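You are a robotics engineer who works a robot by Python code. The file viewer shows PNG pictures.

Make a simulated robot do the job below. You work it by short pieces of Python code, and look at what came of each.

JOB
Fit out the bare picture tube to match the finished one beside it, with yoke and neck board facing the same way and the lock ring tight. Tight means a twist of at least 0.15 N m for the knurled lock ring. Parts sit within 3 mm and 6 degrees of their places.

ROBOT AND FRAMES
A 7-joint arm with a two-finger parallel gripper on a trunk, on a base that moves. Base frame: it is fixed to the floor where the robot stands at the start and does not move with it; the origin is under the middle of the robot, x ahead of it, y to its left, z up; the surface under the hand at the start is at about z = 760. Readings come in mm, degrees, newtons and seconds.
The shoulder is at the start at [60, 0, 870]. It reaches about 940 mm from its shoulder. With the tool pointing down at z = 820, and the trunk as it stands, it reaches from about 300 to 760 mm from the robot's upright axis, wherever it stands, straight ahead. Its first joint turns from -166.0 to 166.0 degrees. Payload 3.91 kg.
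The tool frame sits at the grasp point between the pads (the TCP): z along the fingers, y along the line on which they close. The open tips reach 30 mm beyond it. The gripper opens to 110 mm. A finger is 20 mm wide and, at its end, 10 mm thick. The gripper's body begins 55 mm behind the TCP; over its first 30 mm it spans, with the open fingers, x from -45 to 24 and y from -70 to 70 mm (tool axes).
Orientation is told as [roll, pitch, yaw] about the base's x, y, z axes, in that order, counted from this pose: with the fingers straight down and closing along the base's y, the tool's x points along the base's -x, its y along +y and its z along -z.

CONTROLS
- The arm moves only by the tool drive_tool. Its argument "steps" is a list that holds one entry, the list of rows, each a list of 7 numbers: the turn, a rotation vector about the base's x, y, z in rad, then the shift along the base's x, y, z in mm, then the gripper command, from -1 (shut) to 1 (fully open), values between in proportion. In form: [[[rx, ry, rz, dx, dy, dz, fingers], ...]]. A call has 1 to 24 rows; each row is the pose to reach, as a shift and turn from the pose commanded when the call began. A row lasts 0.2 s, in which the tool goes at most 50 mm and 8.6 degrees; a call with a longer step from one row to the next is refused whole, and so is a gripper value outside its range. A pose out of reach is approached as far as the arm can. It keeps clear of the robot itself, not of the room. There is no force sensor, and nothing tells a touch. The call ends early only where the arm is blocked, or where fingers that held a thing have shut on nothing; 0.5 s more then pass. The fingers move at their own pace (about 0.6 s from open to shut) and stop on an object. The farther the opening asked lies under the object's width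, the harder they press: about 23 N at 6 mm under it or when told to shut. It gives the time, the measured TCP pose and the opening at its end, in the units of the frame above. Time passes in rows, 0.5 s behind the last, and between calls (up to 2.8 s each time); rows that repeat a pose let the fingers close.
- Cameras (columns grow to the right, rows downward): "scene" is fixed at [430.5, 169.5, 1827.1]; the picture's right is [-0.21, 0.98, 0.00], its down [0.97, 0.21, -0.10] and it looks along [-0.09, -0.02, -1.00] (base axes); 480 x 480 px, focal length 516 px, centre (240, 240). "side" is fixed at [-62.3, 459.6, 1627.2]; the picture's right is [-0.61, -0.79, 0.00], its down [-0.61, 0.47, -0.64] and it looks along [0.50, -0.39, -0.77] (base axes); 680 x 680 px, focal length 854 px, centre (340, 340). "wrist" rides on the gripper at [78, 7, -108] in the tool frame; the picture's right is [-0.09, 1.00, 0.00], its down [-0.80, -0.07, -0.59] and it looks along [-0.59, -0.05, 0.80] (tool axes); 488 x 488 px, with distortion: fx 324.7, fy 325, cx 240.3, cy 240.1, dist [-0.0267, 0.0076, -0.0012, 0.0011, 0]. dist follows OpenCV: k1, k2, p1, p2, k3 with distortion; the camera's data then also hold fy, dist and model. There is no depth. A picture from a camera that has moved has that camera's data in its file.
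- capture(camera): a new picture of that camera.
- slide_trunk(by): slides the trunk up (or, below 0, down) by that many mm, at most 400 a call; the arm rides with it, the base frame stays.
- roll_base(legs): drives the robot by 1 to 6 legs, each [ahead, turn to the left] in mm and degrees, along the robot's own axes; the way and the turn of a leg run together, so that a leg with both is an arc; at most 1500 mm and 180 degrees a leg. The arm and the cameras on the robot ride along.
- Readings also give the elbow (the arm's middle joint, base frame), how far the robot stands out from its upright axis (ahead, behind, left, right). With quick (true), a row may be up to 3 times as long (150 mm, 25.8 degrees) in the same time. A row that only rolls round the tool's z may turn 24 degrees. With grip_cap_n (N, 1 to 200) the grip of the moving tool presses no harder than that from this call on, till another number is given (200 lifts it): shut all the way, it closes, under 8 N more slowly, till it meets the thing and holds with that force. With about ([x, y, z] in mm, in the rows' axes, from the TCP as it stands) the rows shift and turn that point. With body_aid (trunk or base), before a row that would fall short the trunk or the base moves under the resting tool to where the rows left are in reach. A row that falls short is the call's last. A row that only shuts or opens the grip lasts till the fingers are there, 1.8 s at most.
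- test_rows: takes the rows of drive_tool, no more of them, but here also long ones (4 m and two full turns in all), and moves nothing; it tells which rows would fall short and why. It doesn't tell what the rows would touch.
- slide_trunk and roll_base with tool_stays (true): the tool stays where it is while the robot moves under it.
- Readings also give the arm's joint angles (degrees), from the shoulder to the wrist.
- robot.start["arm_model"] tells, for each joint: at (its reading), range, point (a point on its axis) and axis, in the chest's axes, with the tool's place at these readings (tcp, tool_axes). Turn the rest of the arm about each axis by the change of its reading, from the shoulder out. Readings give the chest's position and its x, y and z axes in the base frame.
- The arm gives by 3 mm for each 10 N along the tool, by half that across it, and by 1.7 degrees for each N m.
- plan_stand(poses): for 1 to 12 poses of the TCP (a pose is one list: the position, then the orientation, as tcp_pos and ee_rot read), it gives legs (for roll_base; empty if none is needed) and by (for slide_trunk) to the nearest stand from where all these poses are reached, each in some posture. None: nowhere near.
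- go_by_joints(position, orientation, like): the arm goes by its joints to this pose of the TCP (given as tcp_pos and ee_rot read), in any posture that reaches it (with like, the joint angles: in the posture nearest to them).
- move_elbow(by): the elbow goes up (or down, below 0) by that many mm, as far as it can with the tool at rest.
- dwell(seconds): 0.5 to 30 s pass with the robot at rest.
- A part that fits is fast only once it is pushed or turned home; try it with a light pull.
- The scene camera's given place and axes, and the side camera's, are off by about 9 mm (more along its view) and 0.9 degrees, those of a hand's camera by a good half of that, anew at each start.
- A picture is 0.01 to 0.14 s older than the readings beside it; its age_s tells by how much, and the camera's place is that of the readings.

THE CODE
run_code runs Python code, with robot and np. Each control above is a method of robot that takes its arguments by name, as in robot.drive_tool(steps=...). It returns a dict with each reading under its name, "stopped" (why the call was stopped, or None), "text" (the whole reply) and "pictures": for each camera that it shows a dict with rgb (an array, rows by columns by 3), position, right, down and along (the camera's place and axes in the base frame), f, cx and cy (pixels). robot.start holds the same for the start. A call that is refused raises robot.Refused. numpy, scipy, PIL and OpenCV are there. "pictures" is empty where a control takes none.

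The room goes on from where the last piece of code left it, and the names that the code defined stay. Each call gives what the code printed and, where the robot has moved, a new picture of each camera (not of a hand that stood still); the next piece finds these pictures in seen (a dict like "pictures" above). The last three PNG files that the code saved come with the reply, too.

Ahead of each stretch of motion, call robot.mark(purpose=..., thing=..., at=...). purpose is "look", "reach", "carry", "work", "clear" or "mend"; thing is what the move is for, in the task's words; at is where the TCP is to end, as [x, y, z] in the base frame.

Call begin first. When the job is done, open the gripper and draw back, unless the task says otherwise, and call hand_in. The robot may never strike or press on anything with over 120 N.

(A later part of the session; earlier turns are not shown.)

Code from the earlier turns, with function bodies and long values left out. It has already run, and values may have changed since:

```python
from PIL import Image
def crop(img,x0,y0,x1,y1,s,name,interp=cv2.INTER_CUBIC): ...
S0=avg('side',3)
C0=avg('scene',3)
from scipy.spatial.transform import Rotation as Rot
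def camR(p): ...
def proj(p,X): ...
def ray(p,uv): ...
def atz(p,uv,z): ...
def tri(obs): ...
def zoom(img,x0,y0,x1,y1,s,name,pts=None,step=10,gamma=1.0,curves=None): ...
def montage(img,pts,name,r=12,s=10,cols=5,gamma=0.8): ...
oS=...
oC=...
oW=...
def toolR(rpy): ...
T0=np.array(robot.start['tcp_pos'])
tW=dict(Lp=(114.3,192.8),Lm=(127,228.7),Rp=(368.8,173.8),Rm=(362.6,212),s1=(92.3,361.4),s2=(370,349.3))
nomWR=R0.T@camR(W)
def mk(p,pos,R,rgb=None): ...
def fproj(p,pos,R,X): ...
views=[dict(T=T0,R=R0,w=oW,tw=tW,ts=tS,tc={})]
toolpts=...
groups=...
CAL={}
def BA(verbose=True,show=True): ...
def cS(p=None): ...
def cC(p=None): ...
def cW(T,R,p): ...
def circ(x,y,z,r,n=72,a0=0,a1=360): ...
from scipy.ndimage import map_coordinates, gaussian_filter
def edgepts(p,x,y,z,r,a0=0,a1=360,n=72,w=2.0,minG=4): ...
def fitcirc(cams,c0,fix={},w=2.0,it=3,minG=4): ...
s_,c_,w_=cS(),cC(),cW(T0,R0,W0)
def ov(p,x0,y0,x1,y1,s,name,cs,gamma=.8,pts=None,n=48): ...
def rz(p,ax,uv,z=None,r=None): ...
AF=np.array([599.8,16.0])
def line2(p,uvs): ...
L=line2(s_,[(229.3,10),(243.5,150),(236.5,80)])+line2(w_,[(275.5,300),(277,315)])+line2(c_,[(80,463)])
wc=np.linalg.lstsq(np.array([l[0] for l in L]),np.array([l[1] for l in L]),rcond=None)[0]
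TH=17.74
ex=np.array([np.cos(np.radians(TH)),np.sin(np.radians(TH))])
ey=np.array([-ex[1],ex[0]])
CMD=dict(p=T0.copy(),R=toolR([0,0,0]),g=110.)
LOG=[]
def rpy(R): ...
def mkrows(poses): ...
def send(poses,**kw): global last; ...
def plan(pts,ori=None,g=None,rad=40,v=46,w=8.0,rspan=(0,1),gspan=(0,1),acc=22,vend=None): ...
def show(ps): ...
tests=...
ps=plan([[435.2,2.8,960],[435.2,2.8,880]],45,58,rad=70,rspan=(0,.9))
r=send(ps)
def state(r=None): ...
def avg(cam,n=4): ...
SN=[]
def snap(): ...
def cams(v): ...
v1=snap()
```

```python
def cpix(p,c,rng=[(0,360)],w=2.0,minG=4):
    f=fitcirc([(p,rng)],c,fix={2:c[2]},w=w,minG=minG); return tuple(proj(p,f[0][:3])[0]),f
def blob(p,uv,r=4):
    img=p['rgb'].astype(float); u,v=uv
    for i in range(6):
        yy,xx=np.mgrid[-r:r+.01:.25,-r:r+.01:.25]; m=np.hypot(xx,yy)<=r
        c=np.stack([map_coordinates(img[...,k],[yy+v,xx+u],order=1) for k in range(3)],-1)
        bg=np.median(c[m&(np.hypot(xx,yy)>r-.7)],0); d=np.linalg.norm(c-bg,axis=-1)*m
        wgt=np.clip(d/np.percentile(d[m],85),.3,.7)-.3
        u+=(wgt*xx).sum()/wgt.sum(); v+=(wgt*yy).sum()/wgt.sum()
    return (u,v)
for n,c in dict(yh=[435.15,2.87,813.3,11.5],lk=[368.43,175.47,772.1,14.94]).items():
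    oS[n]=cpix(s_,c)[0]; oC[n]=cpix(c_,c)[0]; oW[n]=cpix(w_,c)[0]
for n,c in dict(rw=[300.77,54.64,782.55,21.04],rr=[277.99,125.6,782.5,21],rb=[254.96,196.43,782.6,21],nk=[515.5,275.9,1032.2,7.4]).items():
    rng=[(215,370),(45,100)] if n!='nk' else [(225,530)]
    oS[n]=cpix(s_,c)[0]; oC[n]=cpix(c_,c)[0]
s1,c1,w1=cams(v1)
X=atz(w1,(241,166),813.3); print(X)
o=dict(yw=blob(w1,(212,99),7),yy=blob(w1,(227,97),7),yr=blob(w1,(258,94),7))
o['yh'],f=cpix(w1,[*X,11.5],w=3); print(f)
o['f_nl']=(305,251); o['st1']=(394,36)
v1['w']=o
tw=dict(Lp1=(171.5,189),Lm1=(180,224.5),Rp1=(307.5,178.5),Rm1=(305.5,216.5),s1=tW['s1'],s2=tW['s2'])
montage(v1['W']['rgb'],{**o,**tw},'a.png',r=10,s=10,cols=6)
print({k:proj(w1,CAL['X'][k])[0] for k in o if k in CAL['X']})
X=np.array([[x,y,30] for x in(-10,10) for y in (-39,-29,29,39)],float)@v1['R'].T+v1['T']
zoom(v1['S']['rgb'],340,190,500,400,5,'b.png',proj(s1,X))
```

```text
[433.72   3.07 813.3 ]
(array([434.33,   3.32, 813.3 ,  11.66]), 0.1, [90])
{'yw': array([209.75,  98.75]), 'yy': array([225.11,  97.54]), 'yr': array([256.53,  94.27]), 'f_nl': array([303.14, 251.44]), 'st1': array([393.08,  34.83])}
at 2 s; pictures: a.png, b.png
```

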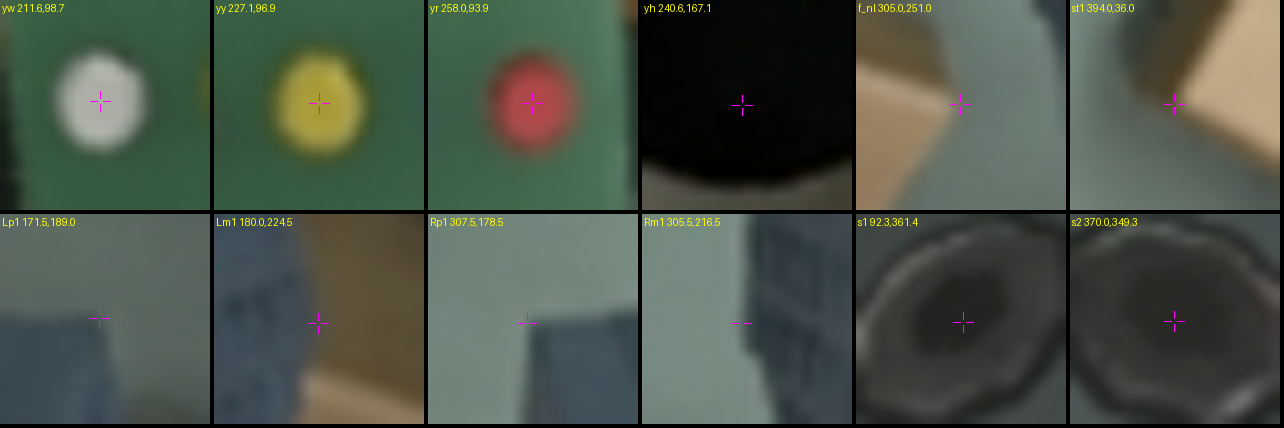

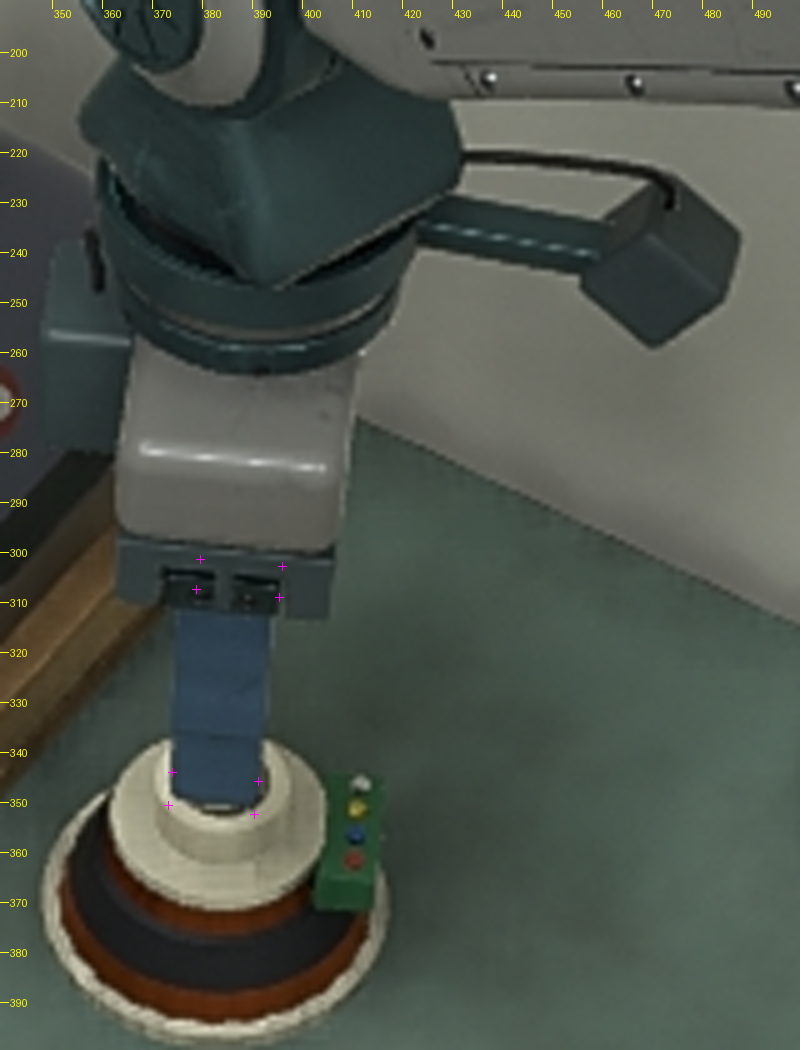

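```python
v1['w'].update(f_nl=(305,250.8),st1=(394.3,36.1))
h=57.9/2+.1
toolpts.update(Lp1=([9.8,-h,30],.4),Rp1=([9.8,h,30],.4))
v1['tw']=dict(Lp1=(171.7,188.6),Rp1=(307.6,178.5))
views.append(v1); groups.append(['rw','rr','rb']); POSESIG=np.array([.5,.5,.5,.08,.08,.08])
BA()
s1,c1,w1=cams(v1)
def intool(v,X): return (np.array(X)-v['T'])@v['R']
zt=CAL['X']['yh'][2]
f=fitcirc([w1],[434.3,3.3,zt,11.6],fix={2:zt}); print(f,intool(v1,f[0][:3]))
print(fitcirc([(w1,[(-30,120)])],[434.3,3.3,zt,16.4],fix={2:zt}))
a,b=[atz(w1,v1['w'][k],CAL['X']['yw'][2]) for k in('yw','yr')]; print(np.degrees(np.arctan2(*(b-a)[1::-1]))-90)
for p,q,off in [('fw','fr',90),('tc','tf',0),('f_nr','b_nl',90),('b_nr','b_nl',90),('fb2','fb3',90),('fb3','fb1',0),('yw','yr',90)]:
    d=CAL['X'][q]-CAL['X'][p]; print(p,q,np.degrees(np.arctan2(d[1],d[0]))-off,np.linalg.norm(d))
```

```text
cams
[[  3.74  -3.26  10.37   0.03  -0.1   -0.04]
 [ -0.43   0.79 -10.91  -0.43   0.23  -0.21]
 [  1.19  -4.33  10.65  -0.35  -0.15  -0.34]]
sd
[[2.79 1.99 3.06 0.11 0.16 0.15]
 [2.32 2.82 2.94 0.16 0.13 0.19]
 [0.47 0.4  0.55 0.13 0.16 0.16]]
views
[[-0.08  0.14 -0.12  0.   -0.02  0.  ]
 [ 0.06 -0.1   0.1  -0.01 -0.   -0.01]]
rms 0.15254973145774414 big []
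an_b [450.52 255.93 857.43] [1.21 1.32 1.31]
an_f [534.7   -4.54 857.39] [0.91 0.76 1.31]
b_fl [569.96 422.66 770.51] [1.8  2.03 1.39]
b_nl [386.29 362.3  770.49] [1.46 1.71 1.39]
b_nr [460.53 133.26 770.44] [0.89 1.01 1.39]
bc1 [387.6  300.79 777.17] [1.31 1.51 1.55]
bc2 [363.85 248.61 777.17] [1.16 1.35 1.55]
bc3 [311.34 271.9  777.19] [1.24 1.44 1.55]
bc4 [335.26 324.39 777.14] [1.37 1.59 1.55]
f_fl [654.51 161.9  770.48] [1.43 1.41 1.39]
f_nl [471.05 101.8  770.59] [0.84 0.95 1.37]
f_nr [ 545.45 -128.21  770.5 ] [1.05 0.89 1.39]
fb1 [ 618.51   53.11 1036.74] [1.29 1.03 1.02]
fb2 [ 581.28  -19.79 1036.73] [1.15 0.9  1.01]
fb3 [ 564.47   35.06 1036.81] [1.14 0.9  1.02]
fr [564.58  17.79 949.73] [0.96 0.78 0.99]
fw [571.84  -5.04 949.71] [0.97 0.77 0.99]
fy [569.3    2.53 949.75] [0.97 0.78 0.99]
lk [367.7  176.61 770.83] [0.91 1.11 1.56]
nk [ 515.38  277.2  1031.82] [1.49 1.39 1.3 ]
rb [253.83 197.54 781.58] [1.11 1.28 1.58]
rr [276.93 126.58 781.57] [0.94 1.09 1.58]
rw [299.86  55.43 781.57] [0.82 0.95 1.58]
st1 [336.12  30.91 767.08] [0.7  0.77 1.34]
st2 [284.79  14.97 767.06] [0.8  0.91 1.37]
st3 [217.48 222.27 767.08] [1.22 1.4  1.37]
st4 [267.45 239.08 767.04] [1.2  1.38 1.37]
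tc [ 324.7  -212.61  756.39] [0.92 1.01 1.79]
tf [826.13 -51.27 756.37] [2.08 1.55 1.79]
yh [434.83   3.5  811.95] [0.66 0.62 1.35]
yr [402.57 -12.15 800.38] [0.59 0.59 1.41]
yw [419.64 -28.9  800.33] [0.63 0.56 1.42]
yy [413.9  -23.29 800.38] [0.61 0.56 1.42]
{'Lp': array([  9.94, -55.15,  30.04]), 'Lm': array([ -9.61, -55.25,  30.18]), 'Rp': array([ 9.75, 55.13, 29.92]), 'Rm': array([-9.84, 55.15, 30.04]), 's1': array([ 23.15, -24.78, -62.98]), 's2': array([ 23.09,  24.88, -62.97]), 'Lp1': array([  9.79, -29.27,  29.93]), 'Rp1': array([ 9.72, 29.35, 29.91])}
(array([434.72,   3.57, 811.95,  11.76]), 0.1, [90]) [ 0.15 -0.18 68.35]
(array([434.61,   3.51, 811.95,  16.41]), 0.1, [37])
45.626579346960966
fw fr 17.616233754333436 23.956897414626418
tc tf 17.83539917327772 526.7500191578573
f_nr b_nl 17.977580558879666 515.6855626952296
b_nr b_nl 17.959305358499833 240.76742620343495
fb2 fb3 17.038314143717187 57.370223340085644
fb3 fb1 18.467397765924854 56.97413380870352
yw yr 45.535436541526735 23.917716882099956
at 2 s; pictures: none, as the robot has not moved
```

```python
def hold(n,g=None): return [(CMD['p'].copy(),CMD['R'],CMD['g'] if g is None else g)]*n
def tail(ps,n,g): return ps+[(ps[-1][0],ps[-1][1],g)]*n
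p=CMD['p'].copy(); p[2]=831.2
r=send(tail(plan([p],45.5,acc=14),1,0))
v2=snap()
if r['stopped'] is None and 28<r['finger_gap']<35:
    robot.mark(purpose='carry',thing='yoke',at=[515.4,277.2,980.5])
    ps=plan([[435.2,2.8,1040],[494,203,1125]],17.8,rad=110,rspan=(.2,.95),acc=14,v=42)
    r=send(ps); v3=snap()
Image.fromarray(np.hstack([v2['W']['rgb'],SN[-1]['W']['rgb']])).resize((1952,976),Image.BICUBIC).save('a.png')
```

```text
t 4.0 stop None tcp [434.9, 2.8, 831.4] rot [0.1, 0.0, 45.4] gap 0.0 err [-0.3  0.   0.2] [ 0.1  0.  -0.1] q [-4.8, 7.8, -4.7, 124.1, 1.0, 48.0, -46.0]
cam in tool [  77.33    4.83 -106.89] [ 0.16 -0.19  0.02]
at 4 s; pictures: scene, wrist, side, a.png
```

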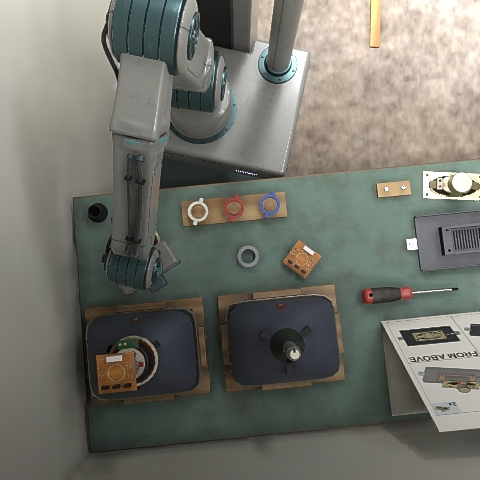

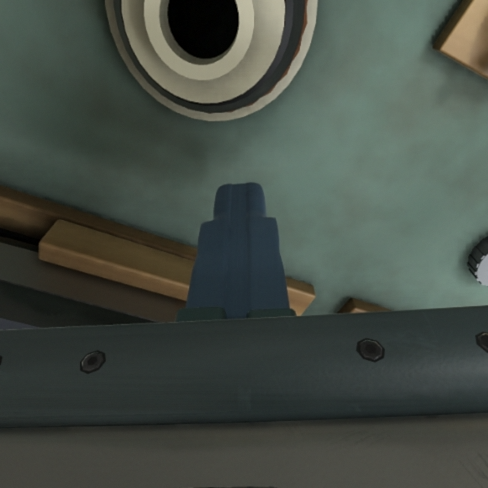

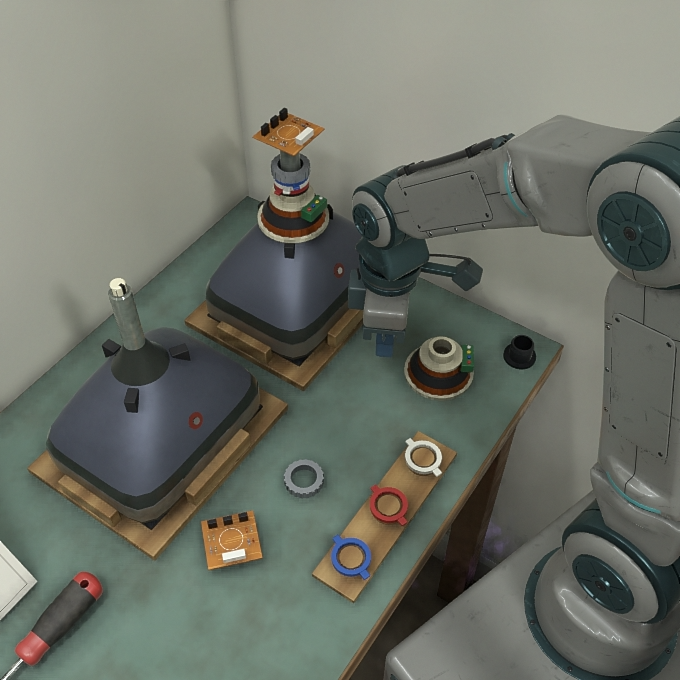

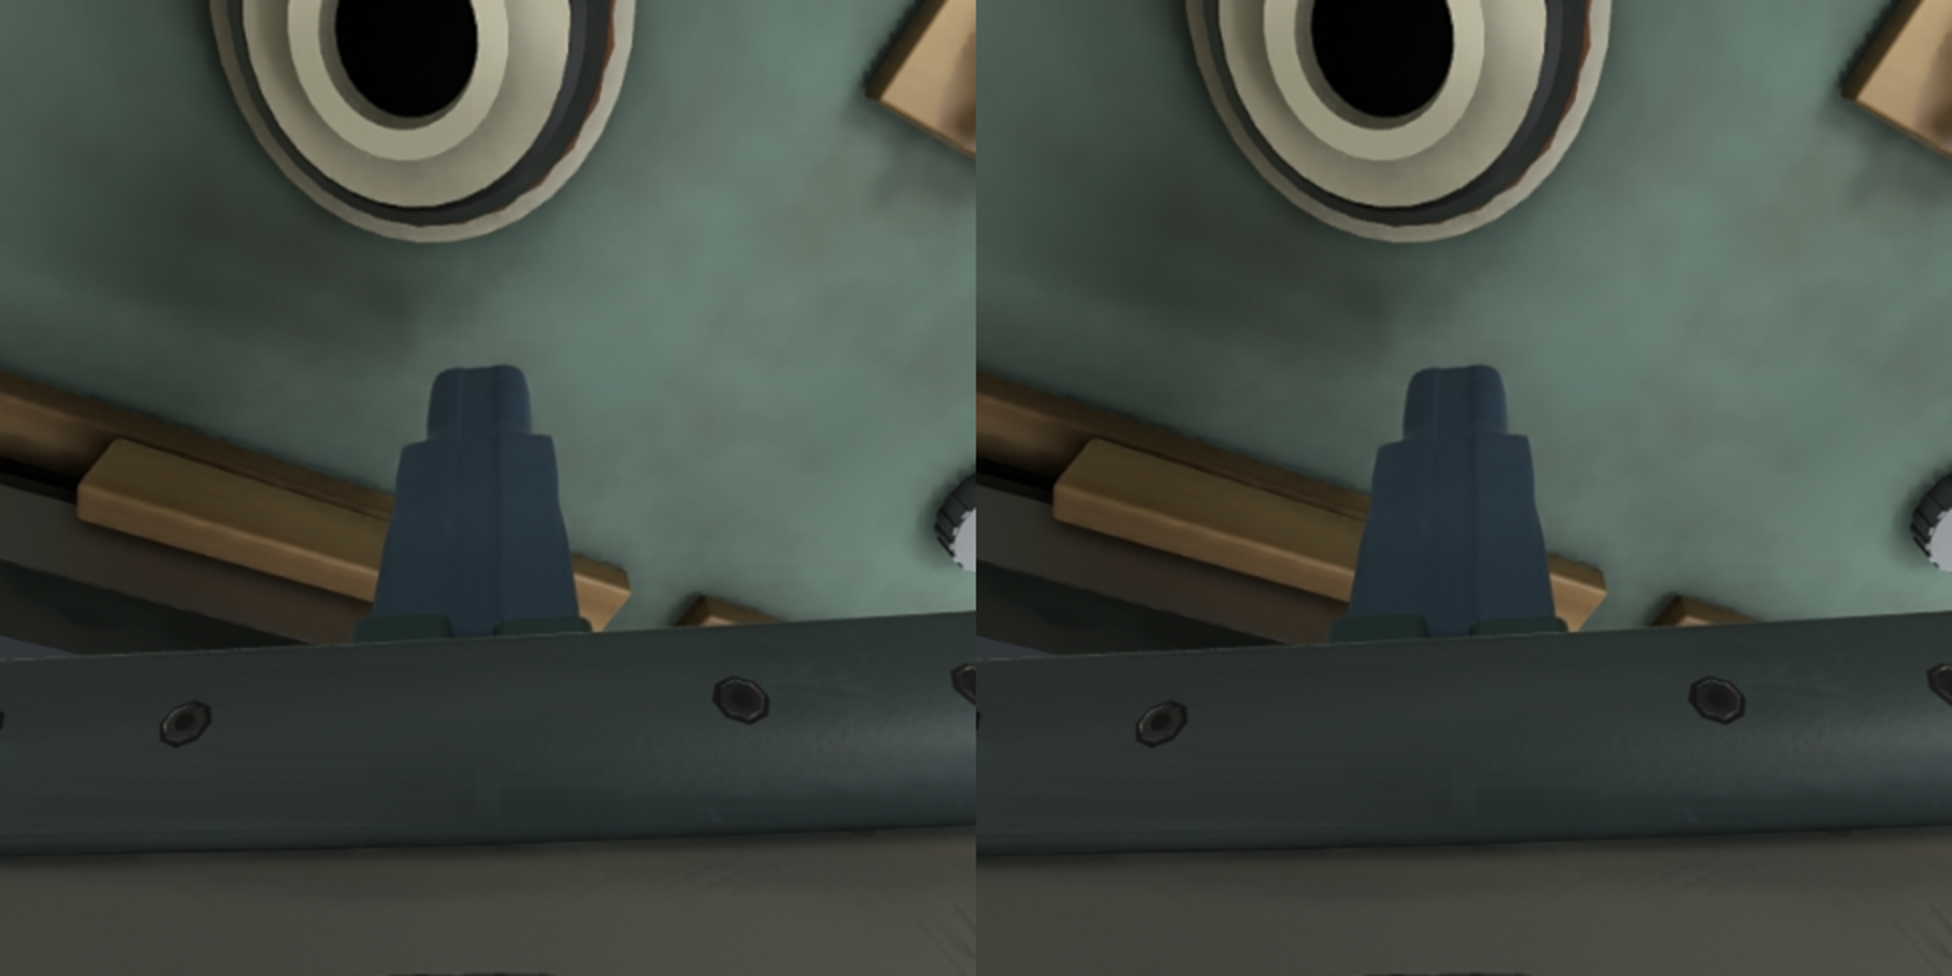

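```python
s2,c2,w2=cams(v2)
X,e=tri([(s2,(441.5,346)),(w2,(203,17))]); print(X,e)
f=fitcirc([s2,w2],[*X[:2],812,11.7],w=4); print(f,intool(v2,f[0][:3]))
Y=f[0]
for r0,z0 in [(11.7,812),(16.4,812),(27.3,800),(43.6,761)]:
    print(r0,'both',fitcirc([s2,w2],[Y[0],Y[1],z0,r0],w=3),'wrist r fixed',fitcirc([w2],[Y[0],Y[1],z0,r0],fix={3:r0},w=4))
# disc height from concentricity in the earlier close view
print('disc v1',fitcirc([(w1,[(110,340)])],[434.7,3.55,800,27.3],fix={0:434.7,1:3.55},w=3))
pw,pr=blob(s2,(469.5,347),3),blob(s2,(468.7,362),3); print(pw,pr)
a,b=atz(s2,pw,800.3),atz(s2,pr,800.3); print('block',np.degrees(np.arctan2(*(b-a)[1::-1]))-90,np.degrees(np.arctan2(*(Y[:3]-(a+b)/2)[1::-1])))
X=np.array([[x,y,30] for x in(-10,10) for y in (0,10)],float)@v2['R'].T+v2['T']
zoom(v2['S']['rgb'],350,300,490,410,8,'a.png',list(proj(s2,X))+[pw,pr])
ov(w2,90,0,330,140,5,'b.png',[[*Y[:2],812,11.7],[*Y[:2],812,16.4],[*Y[:2],800,27.3],[*Y[:2],761,43.6]])
ov(w1,165,55,320,210,7,'c.png',[[434.7,3.55,812,11.7],[434.7,3.55,812,16.4],[434.7,3.55,800,16.4],[434.7,3.55,800,27.3],[434.7,3.55,761,43.6]],n=36)
print(proj(w2,CAL['X']['f_nl']),proj(w2,CAL['X']['st1']))
```

```text
[389.41 -50.46 814.3 ] [array([0.5, 0.1]), array([0.1, 2.4])]
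(array([388.25, -49.27, 816.05,  11.64]), 0.11, [90, 20]) [69.83 -3.37 15.34]
11.7 both (array([388.26, -49.28, 816.04,  11.64]), 0.12, [90, 20]) wrist r fixed (array([388.23, -50.25, 812.29,  11.7 ]), 0.22, [25])
16.4 both (array([387.91, -47.53, 814.81,  14.69]), 0.51, [72, 27]) wrist r fixed (array([388.39, -49.21, 813.93,  16.4 ]), 0.36, [18])
27.3 both (array([389.2 , -49.24, 798.62,  26.87]), 0.39, [73, 31]) wrist r fixed (array([389.37, -49.25, 796.19,  27.3 ]), 0.31, [31])
43.6 both (array([388.78, -49.97, 765.64,  42.27]), 0.44, [67, 25]) wrist r fixed (array([392.84, -47.34, 746.7 ,  43.6 ]), 0.26, [29])
disc v1 (array([434.7 ,   3.55, 798.82,  26.88]), 0.1, [50])
(np.float64(468.50569404137735), np.float64(346.5361315388146)) (np.float64(468.66638109482943), np.float64(361.51107523445717))
block 47.29534853167121 53.190769389402675
[[315.29 295.88]] [[438.51  49.15]]
at 4 s; pictures: a.png, b.png, c.png
```

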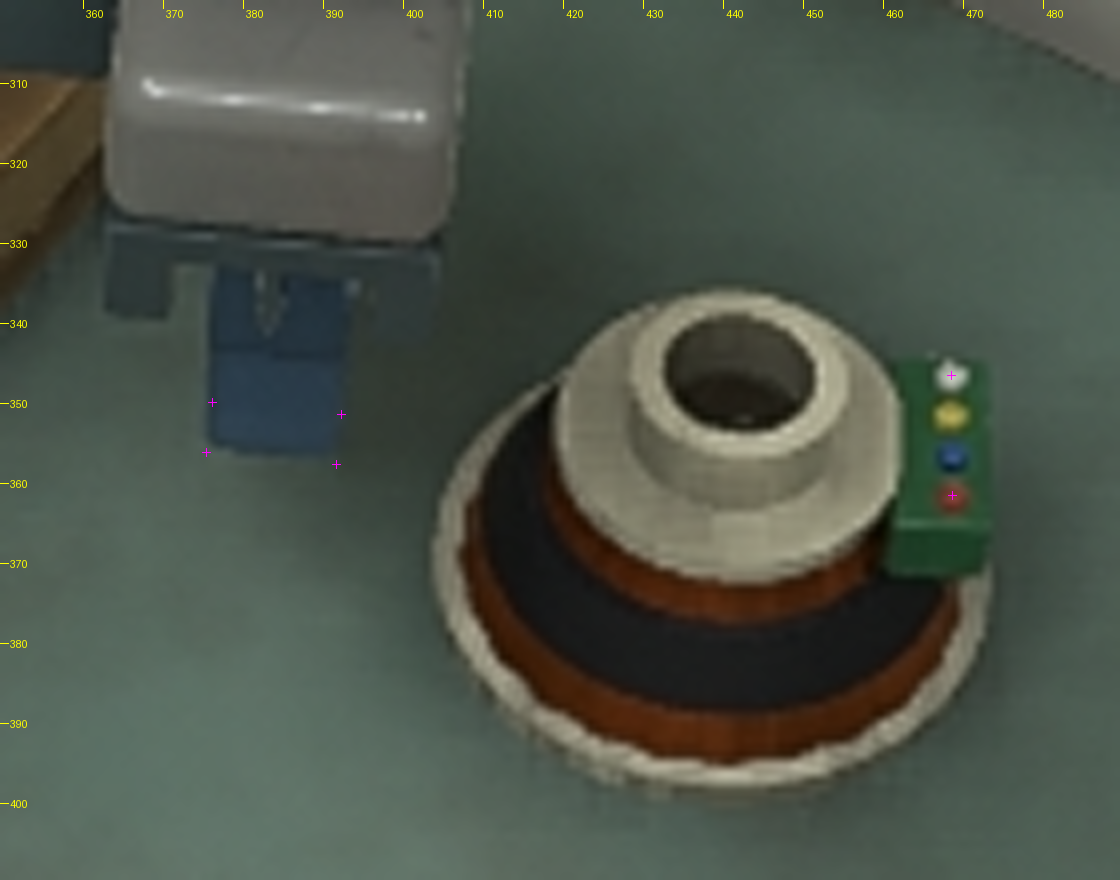

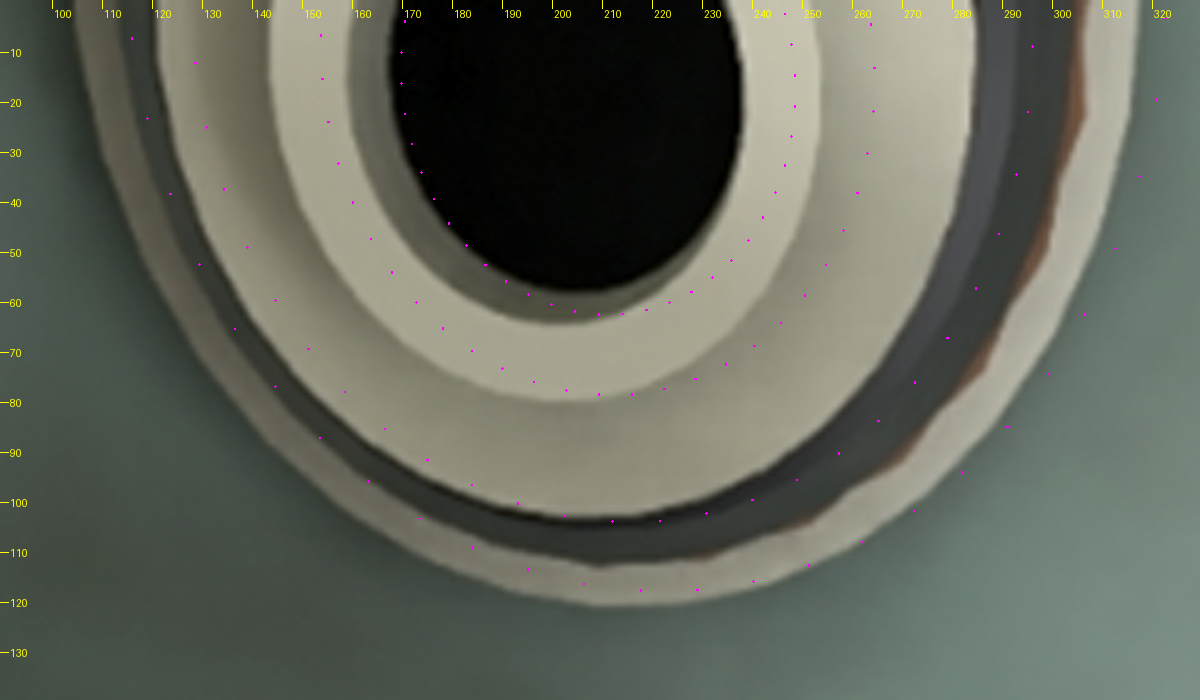

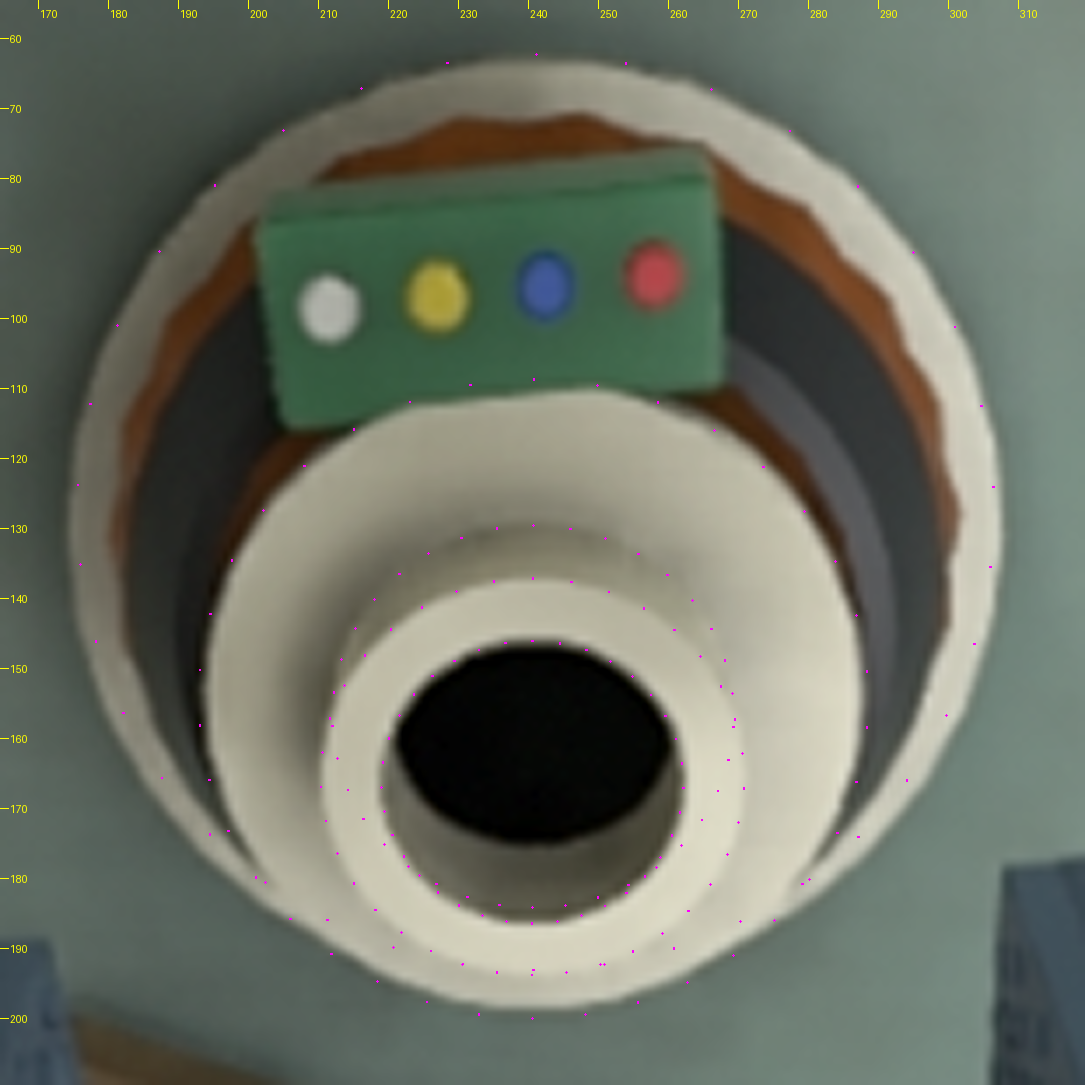

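```python
X=atz(w2,(199,15),812); print(X)
f=fitcirc([w2],[*X[:2],812,11.7],fix={2:812},w=3); print(f)
X=f[0]
for r0,z0 in [(11.7,812),(16.4,812),(27,799),(43.9,761)]:
    print(r0,'both',fitcirc([s2,w2],[X[0],X[1],z0,r0],w=2.5),'wrist',fitcirc([w2],[X[0],X[1],z0,r0],fix={2:z0},w=3))
print(np.linalg.norm(X[:2]-[434.75,3.55]),intool(v2,X[:3]))
ov(w2,90,0,330,140,5,'b.png',[[*X[:2],812,11.7],[*X[:2],812,16.4],[*X[:2],799,27],[*X[:2],761,43.9]])
montage(v2['W']['rgb'],dict(f_nl=(315.3,295.9),st1=(438.5,49.2),tip=(239,183)),'a.png',r=12,s=12)
```

```text
[389.54 -52.14 812.  ]
(array([389.44, -52.19, 812.  ,  11.88]), 0.46, [29])
11.7 both (array([390.59, -51.43, 812.32,  11.81]), 0.11, [90, 54]) wrist (array([389.4 , -52.21, 812.  ,  11.87]), 0.33, [29])
16.4 both (array([390.5 , -51.49, 812.15,  16.38]), 0.12, [86, 53]) wrist (array([390.57, -51.45, 812.  ,  16.35]), 0.07, [53])
27 both (array([390.77, -51.63, 796.5 ,  27.34]), 0.32, [85, 49]) wrist (array([390.56, -51.46, 799.  ,  26.76]), 0.09, [49])
43.9 both (array([388.91, -50.43, 765.03,  42.07]), 0.44, [68, 31]) wrist (array([390.71, -51.76, 761.  ,  44.73]), 0.09, [47])
71.8304723339412 [71.07 -6.28 19.39]
at 4 s; pictures: b.png, a.png
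```

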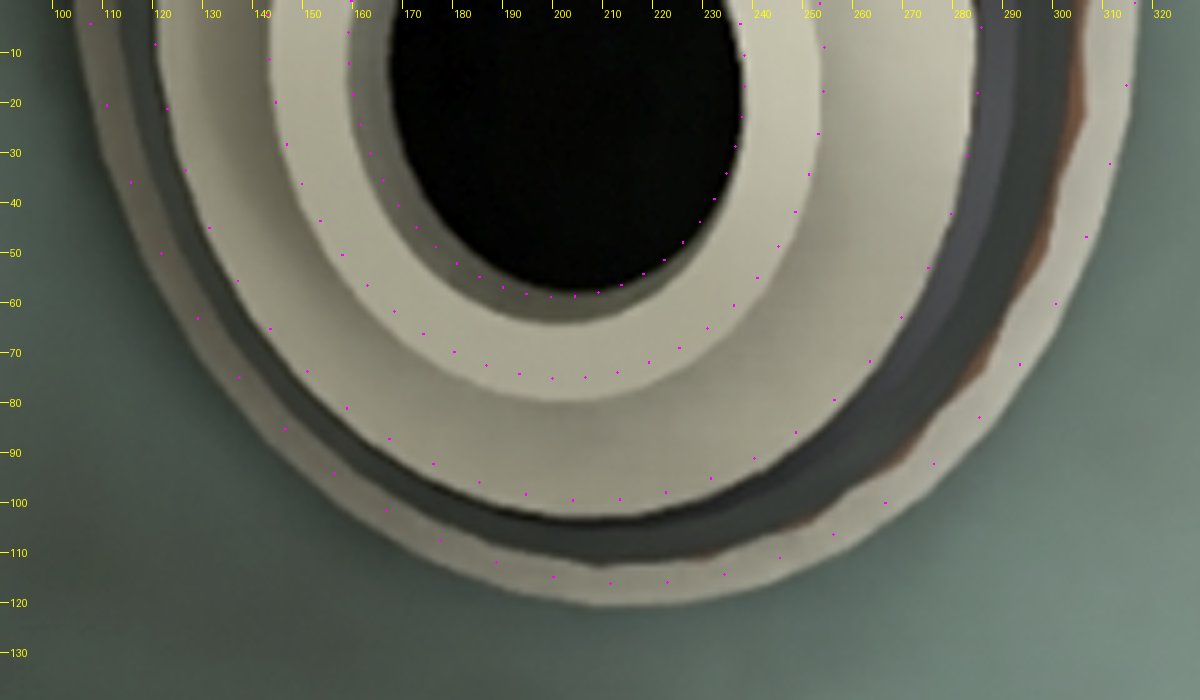

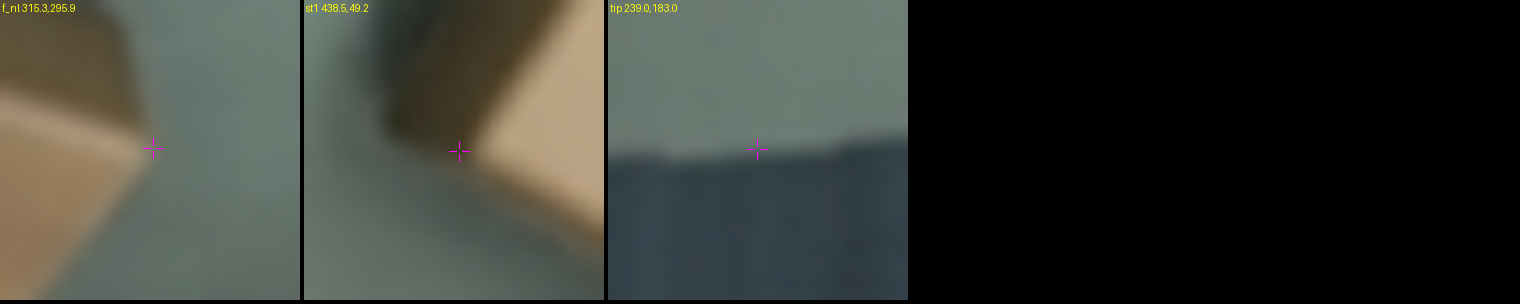

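```python
v2['w']=dict(f_nl=(315.3,295.9),st1=(439.6,49.6)); views.append(v2)
robot.mark(purpose='mend',thing='yoke',at=[390.6,-51.5,831.8])
ps=plan([[428,-6,860],[390.7,-51.5,860],[390.7,-51.5,831.7]],47.3,50,rad=18,gspan=(0,.35),acc=12,v=28)
r=send(ps); v3=snap(); s3,c3,w3=cams(v3)
f=fitcirc([w3],[390.55,-51.45,812,11.75],fix={2:812},w=4); print(f,intool(v3,f[0][:3]))
f=fitcirc([w3],f[0],fix={3:11.78},w=3); print(f,intool(v3,f[0][:3]))
X=f[0]
ov(w3,130,90,350,290,5,'a.png',[[*X[:2],X[2],11.7],[*X[:2],X[2],16.4],[*X[:2],X[2]-13,26.8]])
zoom(v3['S']['rgb'],390,290,500,410,8,'b.png')
```

```text
t 5.7 stop None tcp [390.5, -53.0, 830.5] rot [0.1, -0.3, 47.1] gap 50.2 err [-0.2 -1.5 -1.2] [ 0.1 -0.3 -0.2] q [0.5, 2.3, -8.8, 130.9, 0.9, 46.7, -57.1]
cam in tool [  77.22    5.45 -108.5 ] [-0.   -0.2   0.08]
(array([389.6 , -52.93, 812.  ,  11.63]), 0.1, [90]) [ 0.66  0.67 18.5 ]
(array([390.31, -52.28, 810.51,  11.78]), 0.1, [90]) [-0.29  0.59 20.  ]
at 6 s; pictures: scene, wrist, side, a.png, b.png
```

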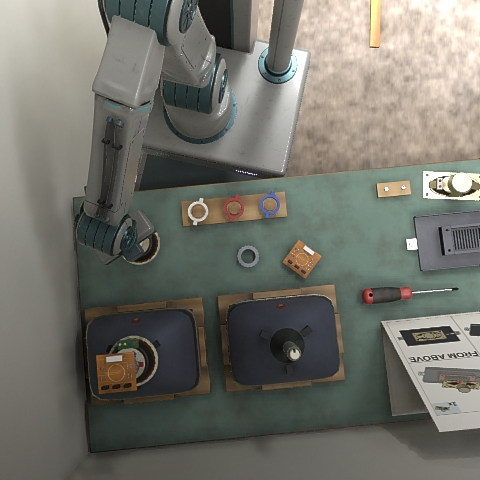

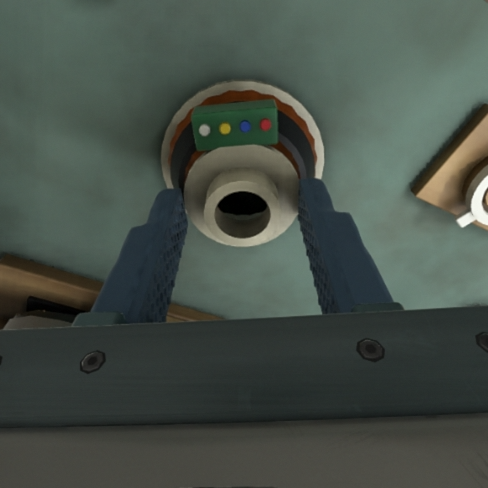

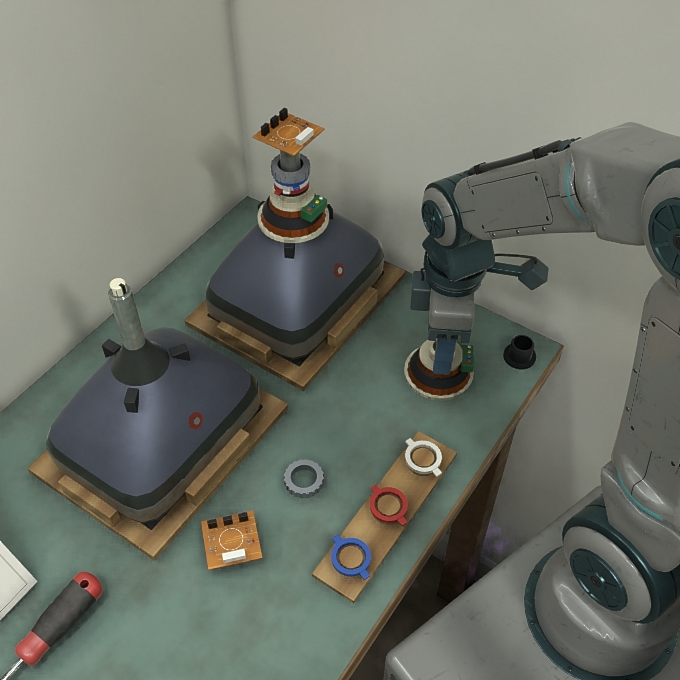

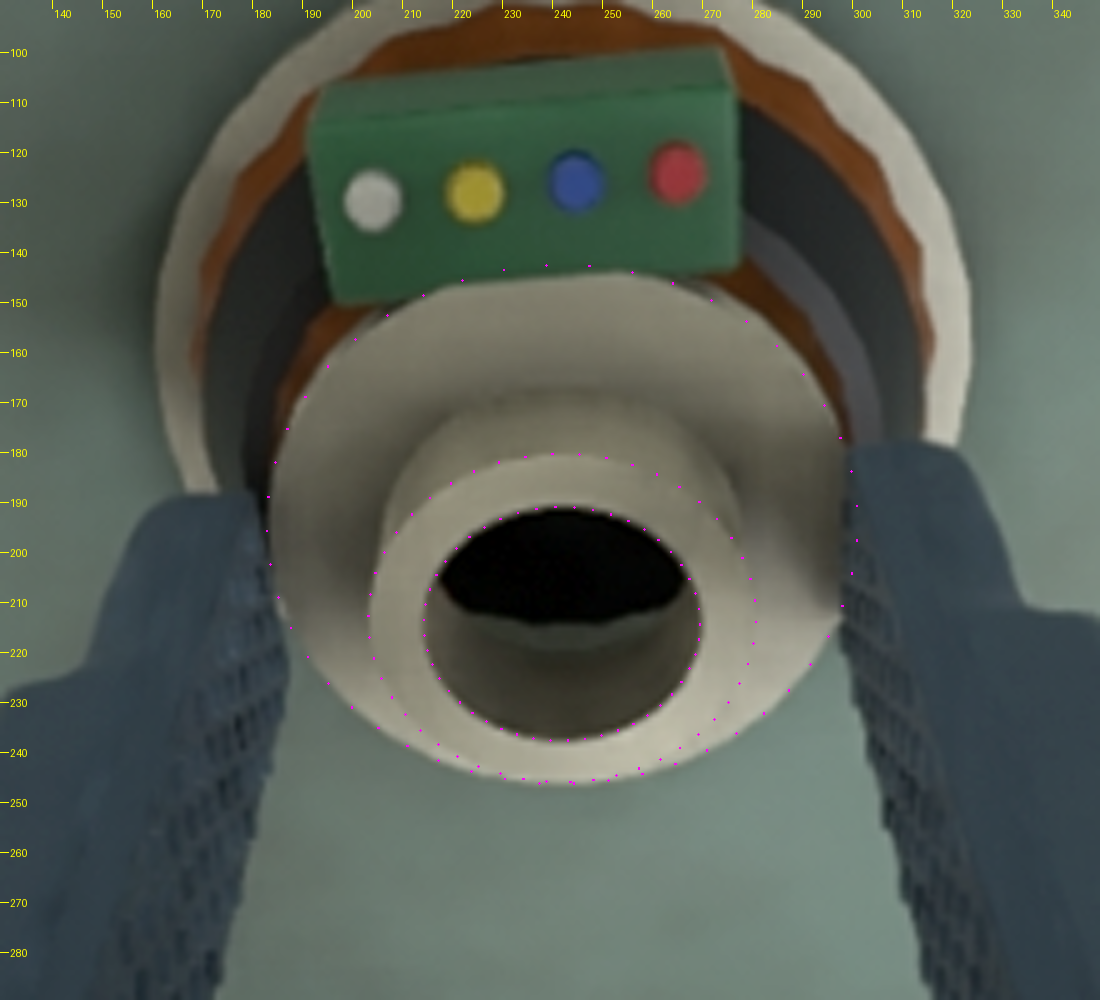

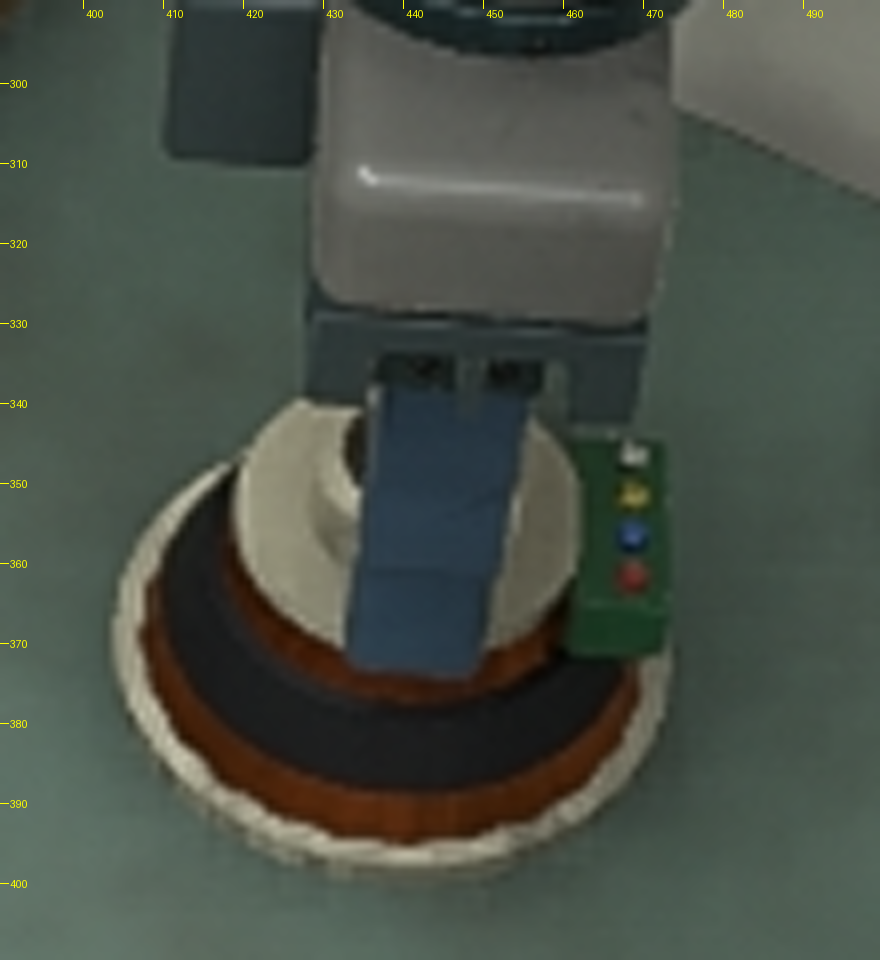

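```python
r=send(hold(1,0),grip_cap_n=22)
v4=snap(); s4,c4,w4=cams(v4)
def toolcam(v): return cW(np.zeros(3),toolR([0,0,0]),v['W'])   # frame riding on the hand: x away from camera, y along tool y, z up, origin TCP
t4=toolcam(v4)
print(fitcirc([t4],[0.3,0.3,-20,11.78],fix={3:11.78},w=4))
```

```text
t 6.6 stop None tcp [390.3, -52.7, 830.4] rot [0.1, -0.1, 47.1] gap 32.8 err [-0.4 -1.2 -1.3] [ 0.1 -0.1 -0.2] q [0.5, 2.4, -8.8, 130.8, 0.8, 46.8, -56.9]
cam in tool [  76.81    5.63 -107.42] [ 0.12 -0.    0.04]
(array([  0.54,  -0.09, -20.09,  11.78]), 0.1, [90])
at 7 s; pictures: scene, wrist, side
```

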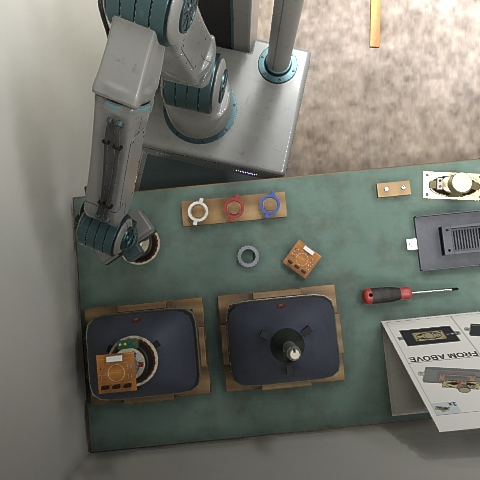

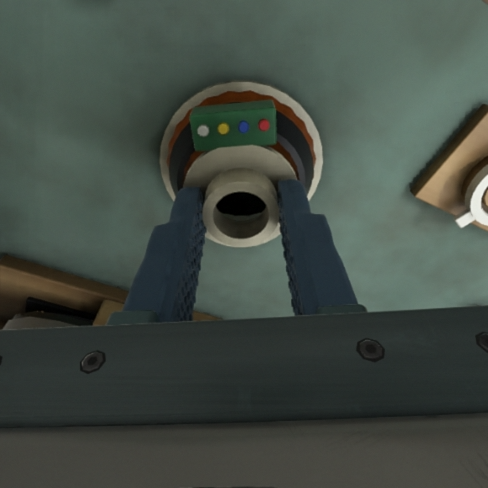

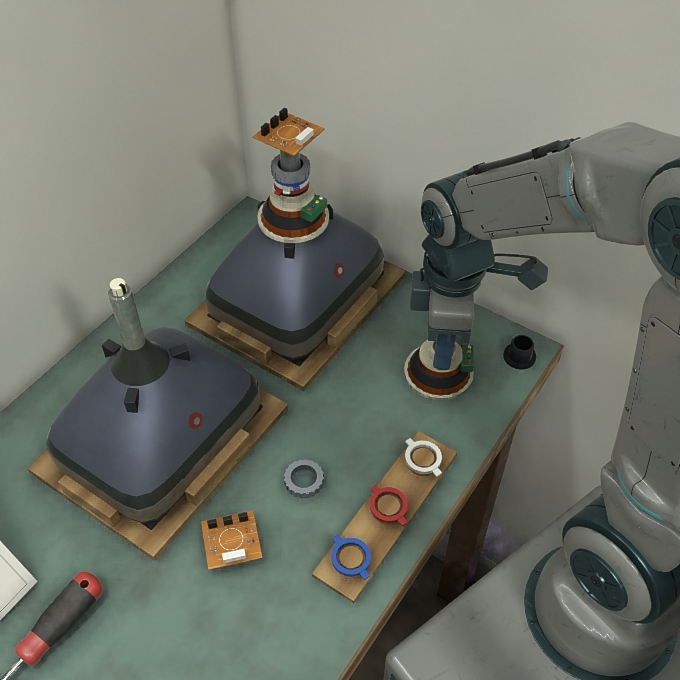

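```python
robot.mark(purpose='carry',thing='yoke',at=[515.4,277.2,981])
ps=plan([[390.7,-51.5,960],[455,110,1122],[494,205,1122]],17.8,rad=[90,70],rspan=(.15,.95),acc=14,v=42)
r=send(ps); v5=snap(); s5,c5,w5=cams(v5); t5=toolcam(v5)
print(fitcirc([t5],[0.5,0,-20,11.78],fix={3:11.78},w=4))
pp={k:tuple(proj(w5,X)[0]) for k,X in CAL['X'].items() if k[0]!='y'}
pp={k:v for k,v in pp.items() if 3<v[0]<484 and 3<v[1]<320}
montage(v5['W']['rgb'],pp,'a.png',r=16,s=8,cols=5)
```

```text
t 10.0 stop None tcp [494.0, 205.4, 1120.9] rot [-0.3, 0.0, 18.1] gap 32.8 err [ 0.   0.4 -1.1] [-0.3  0.   0.3] q [-18.8, 16.7, 9.5, 62.7, -2.9, 100.9, 9.4]
cam in tool [  76.72    5.47 -107.73] [ 0.1  -0.02  0.  ]
(array([  0.06,  -0.04, -19.33,  11.78]), 0.1, [90])
at 10 s; pictures: scene, wrist, side, a.png
```

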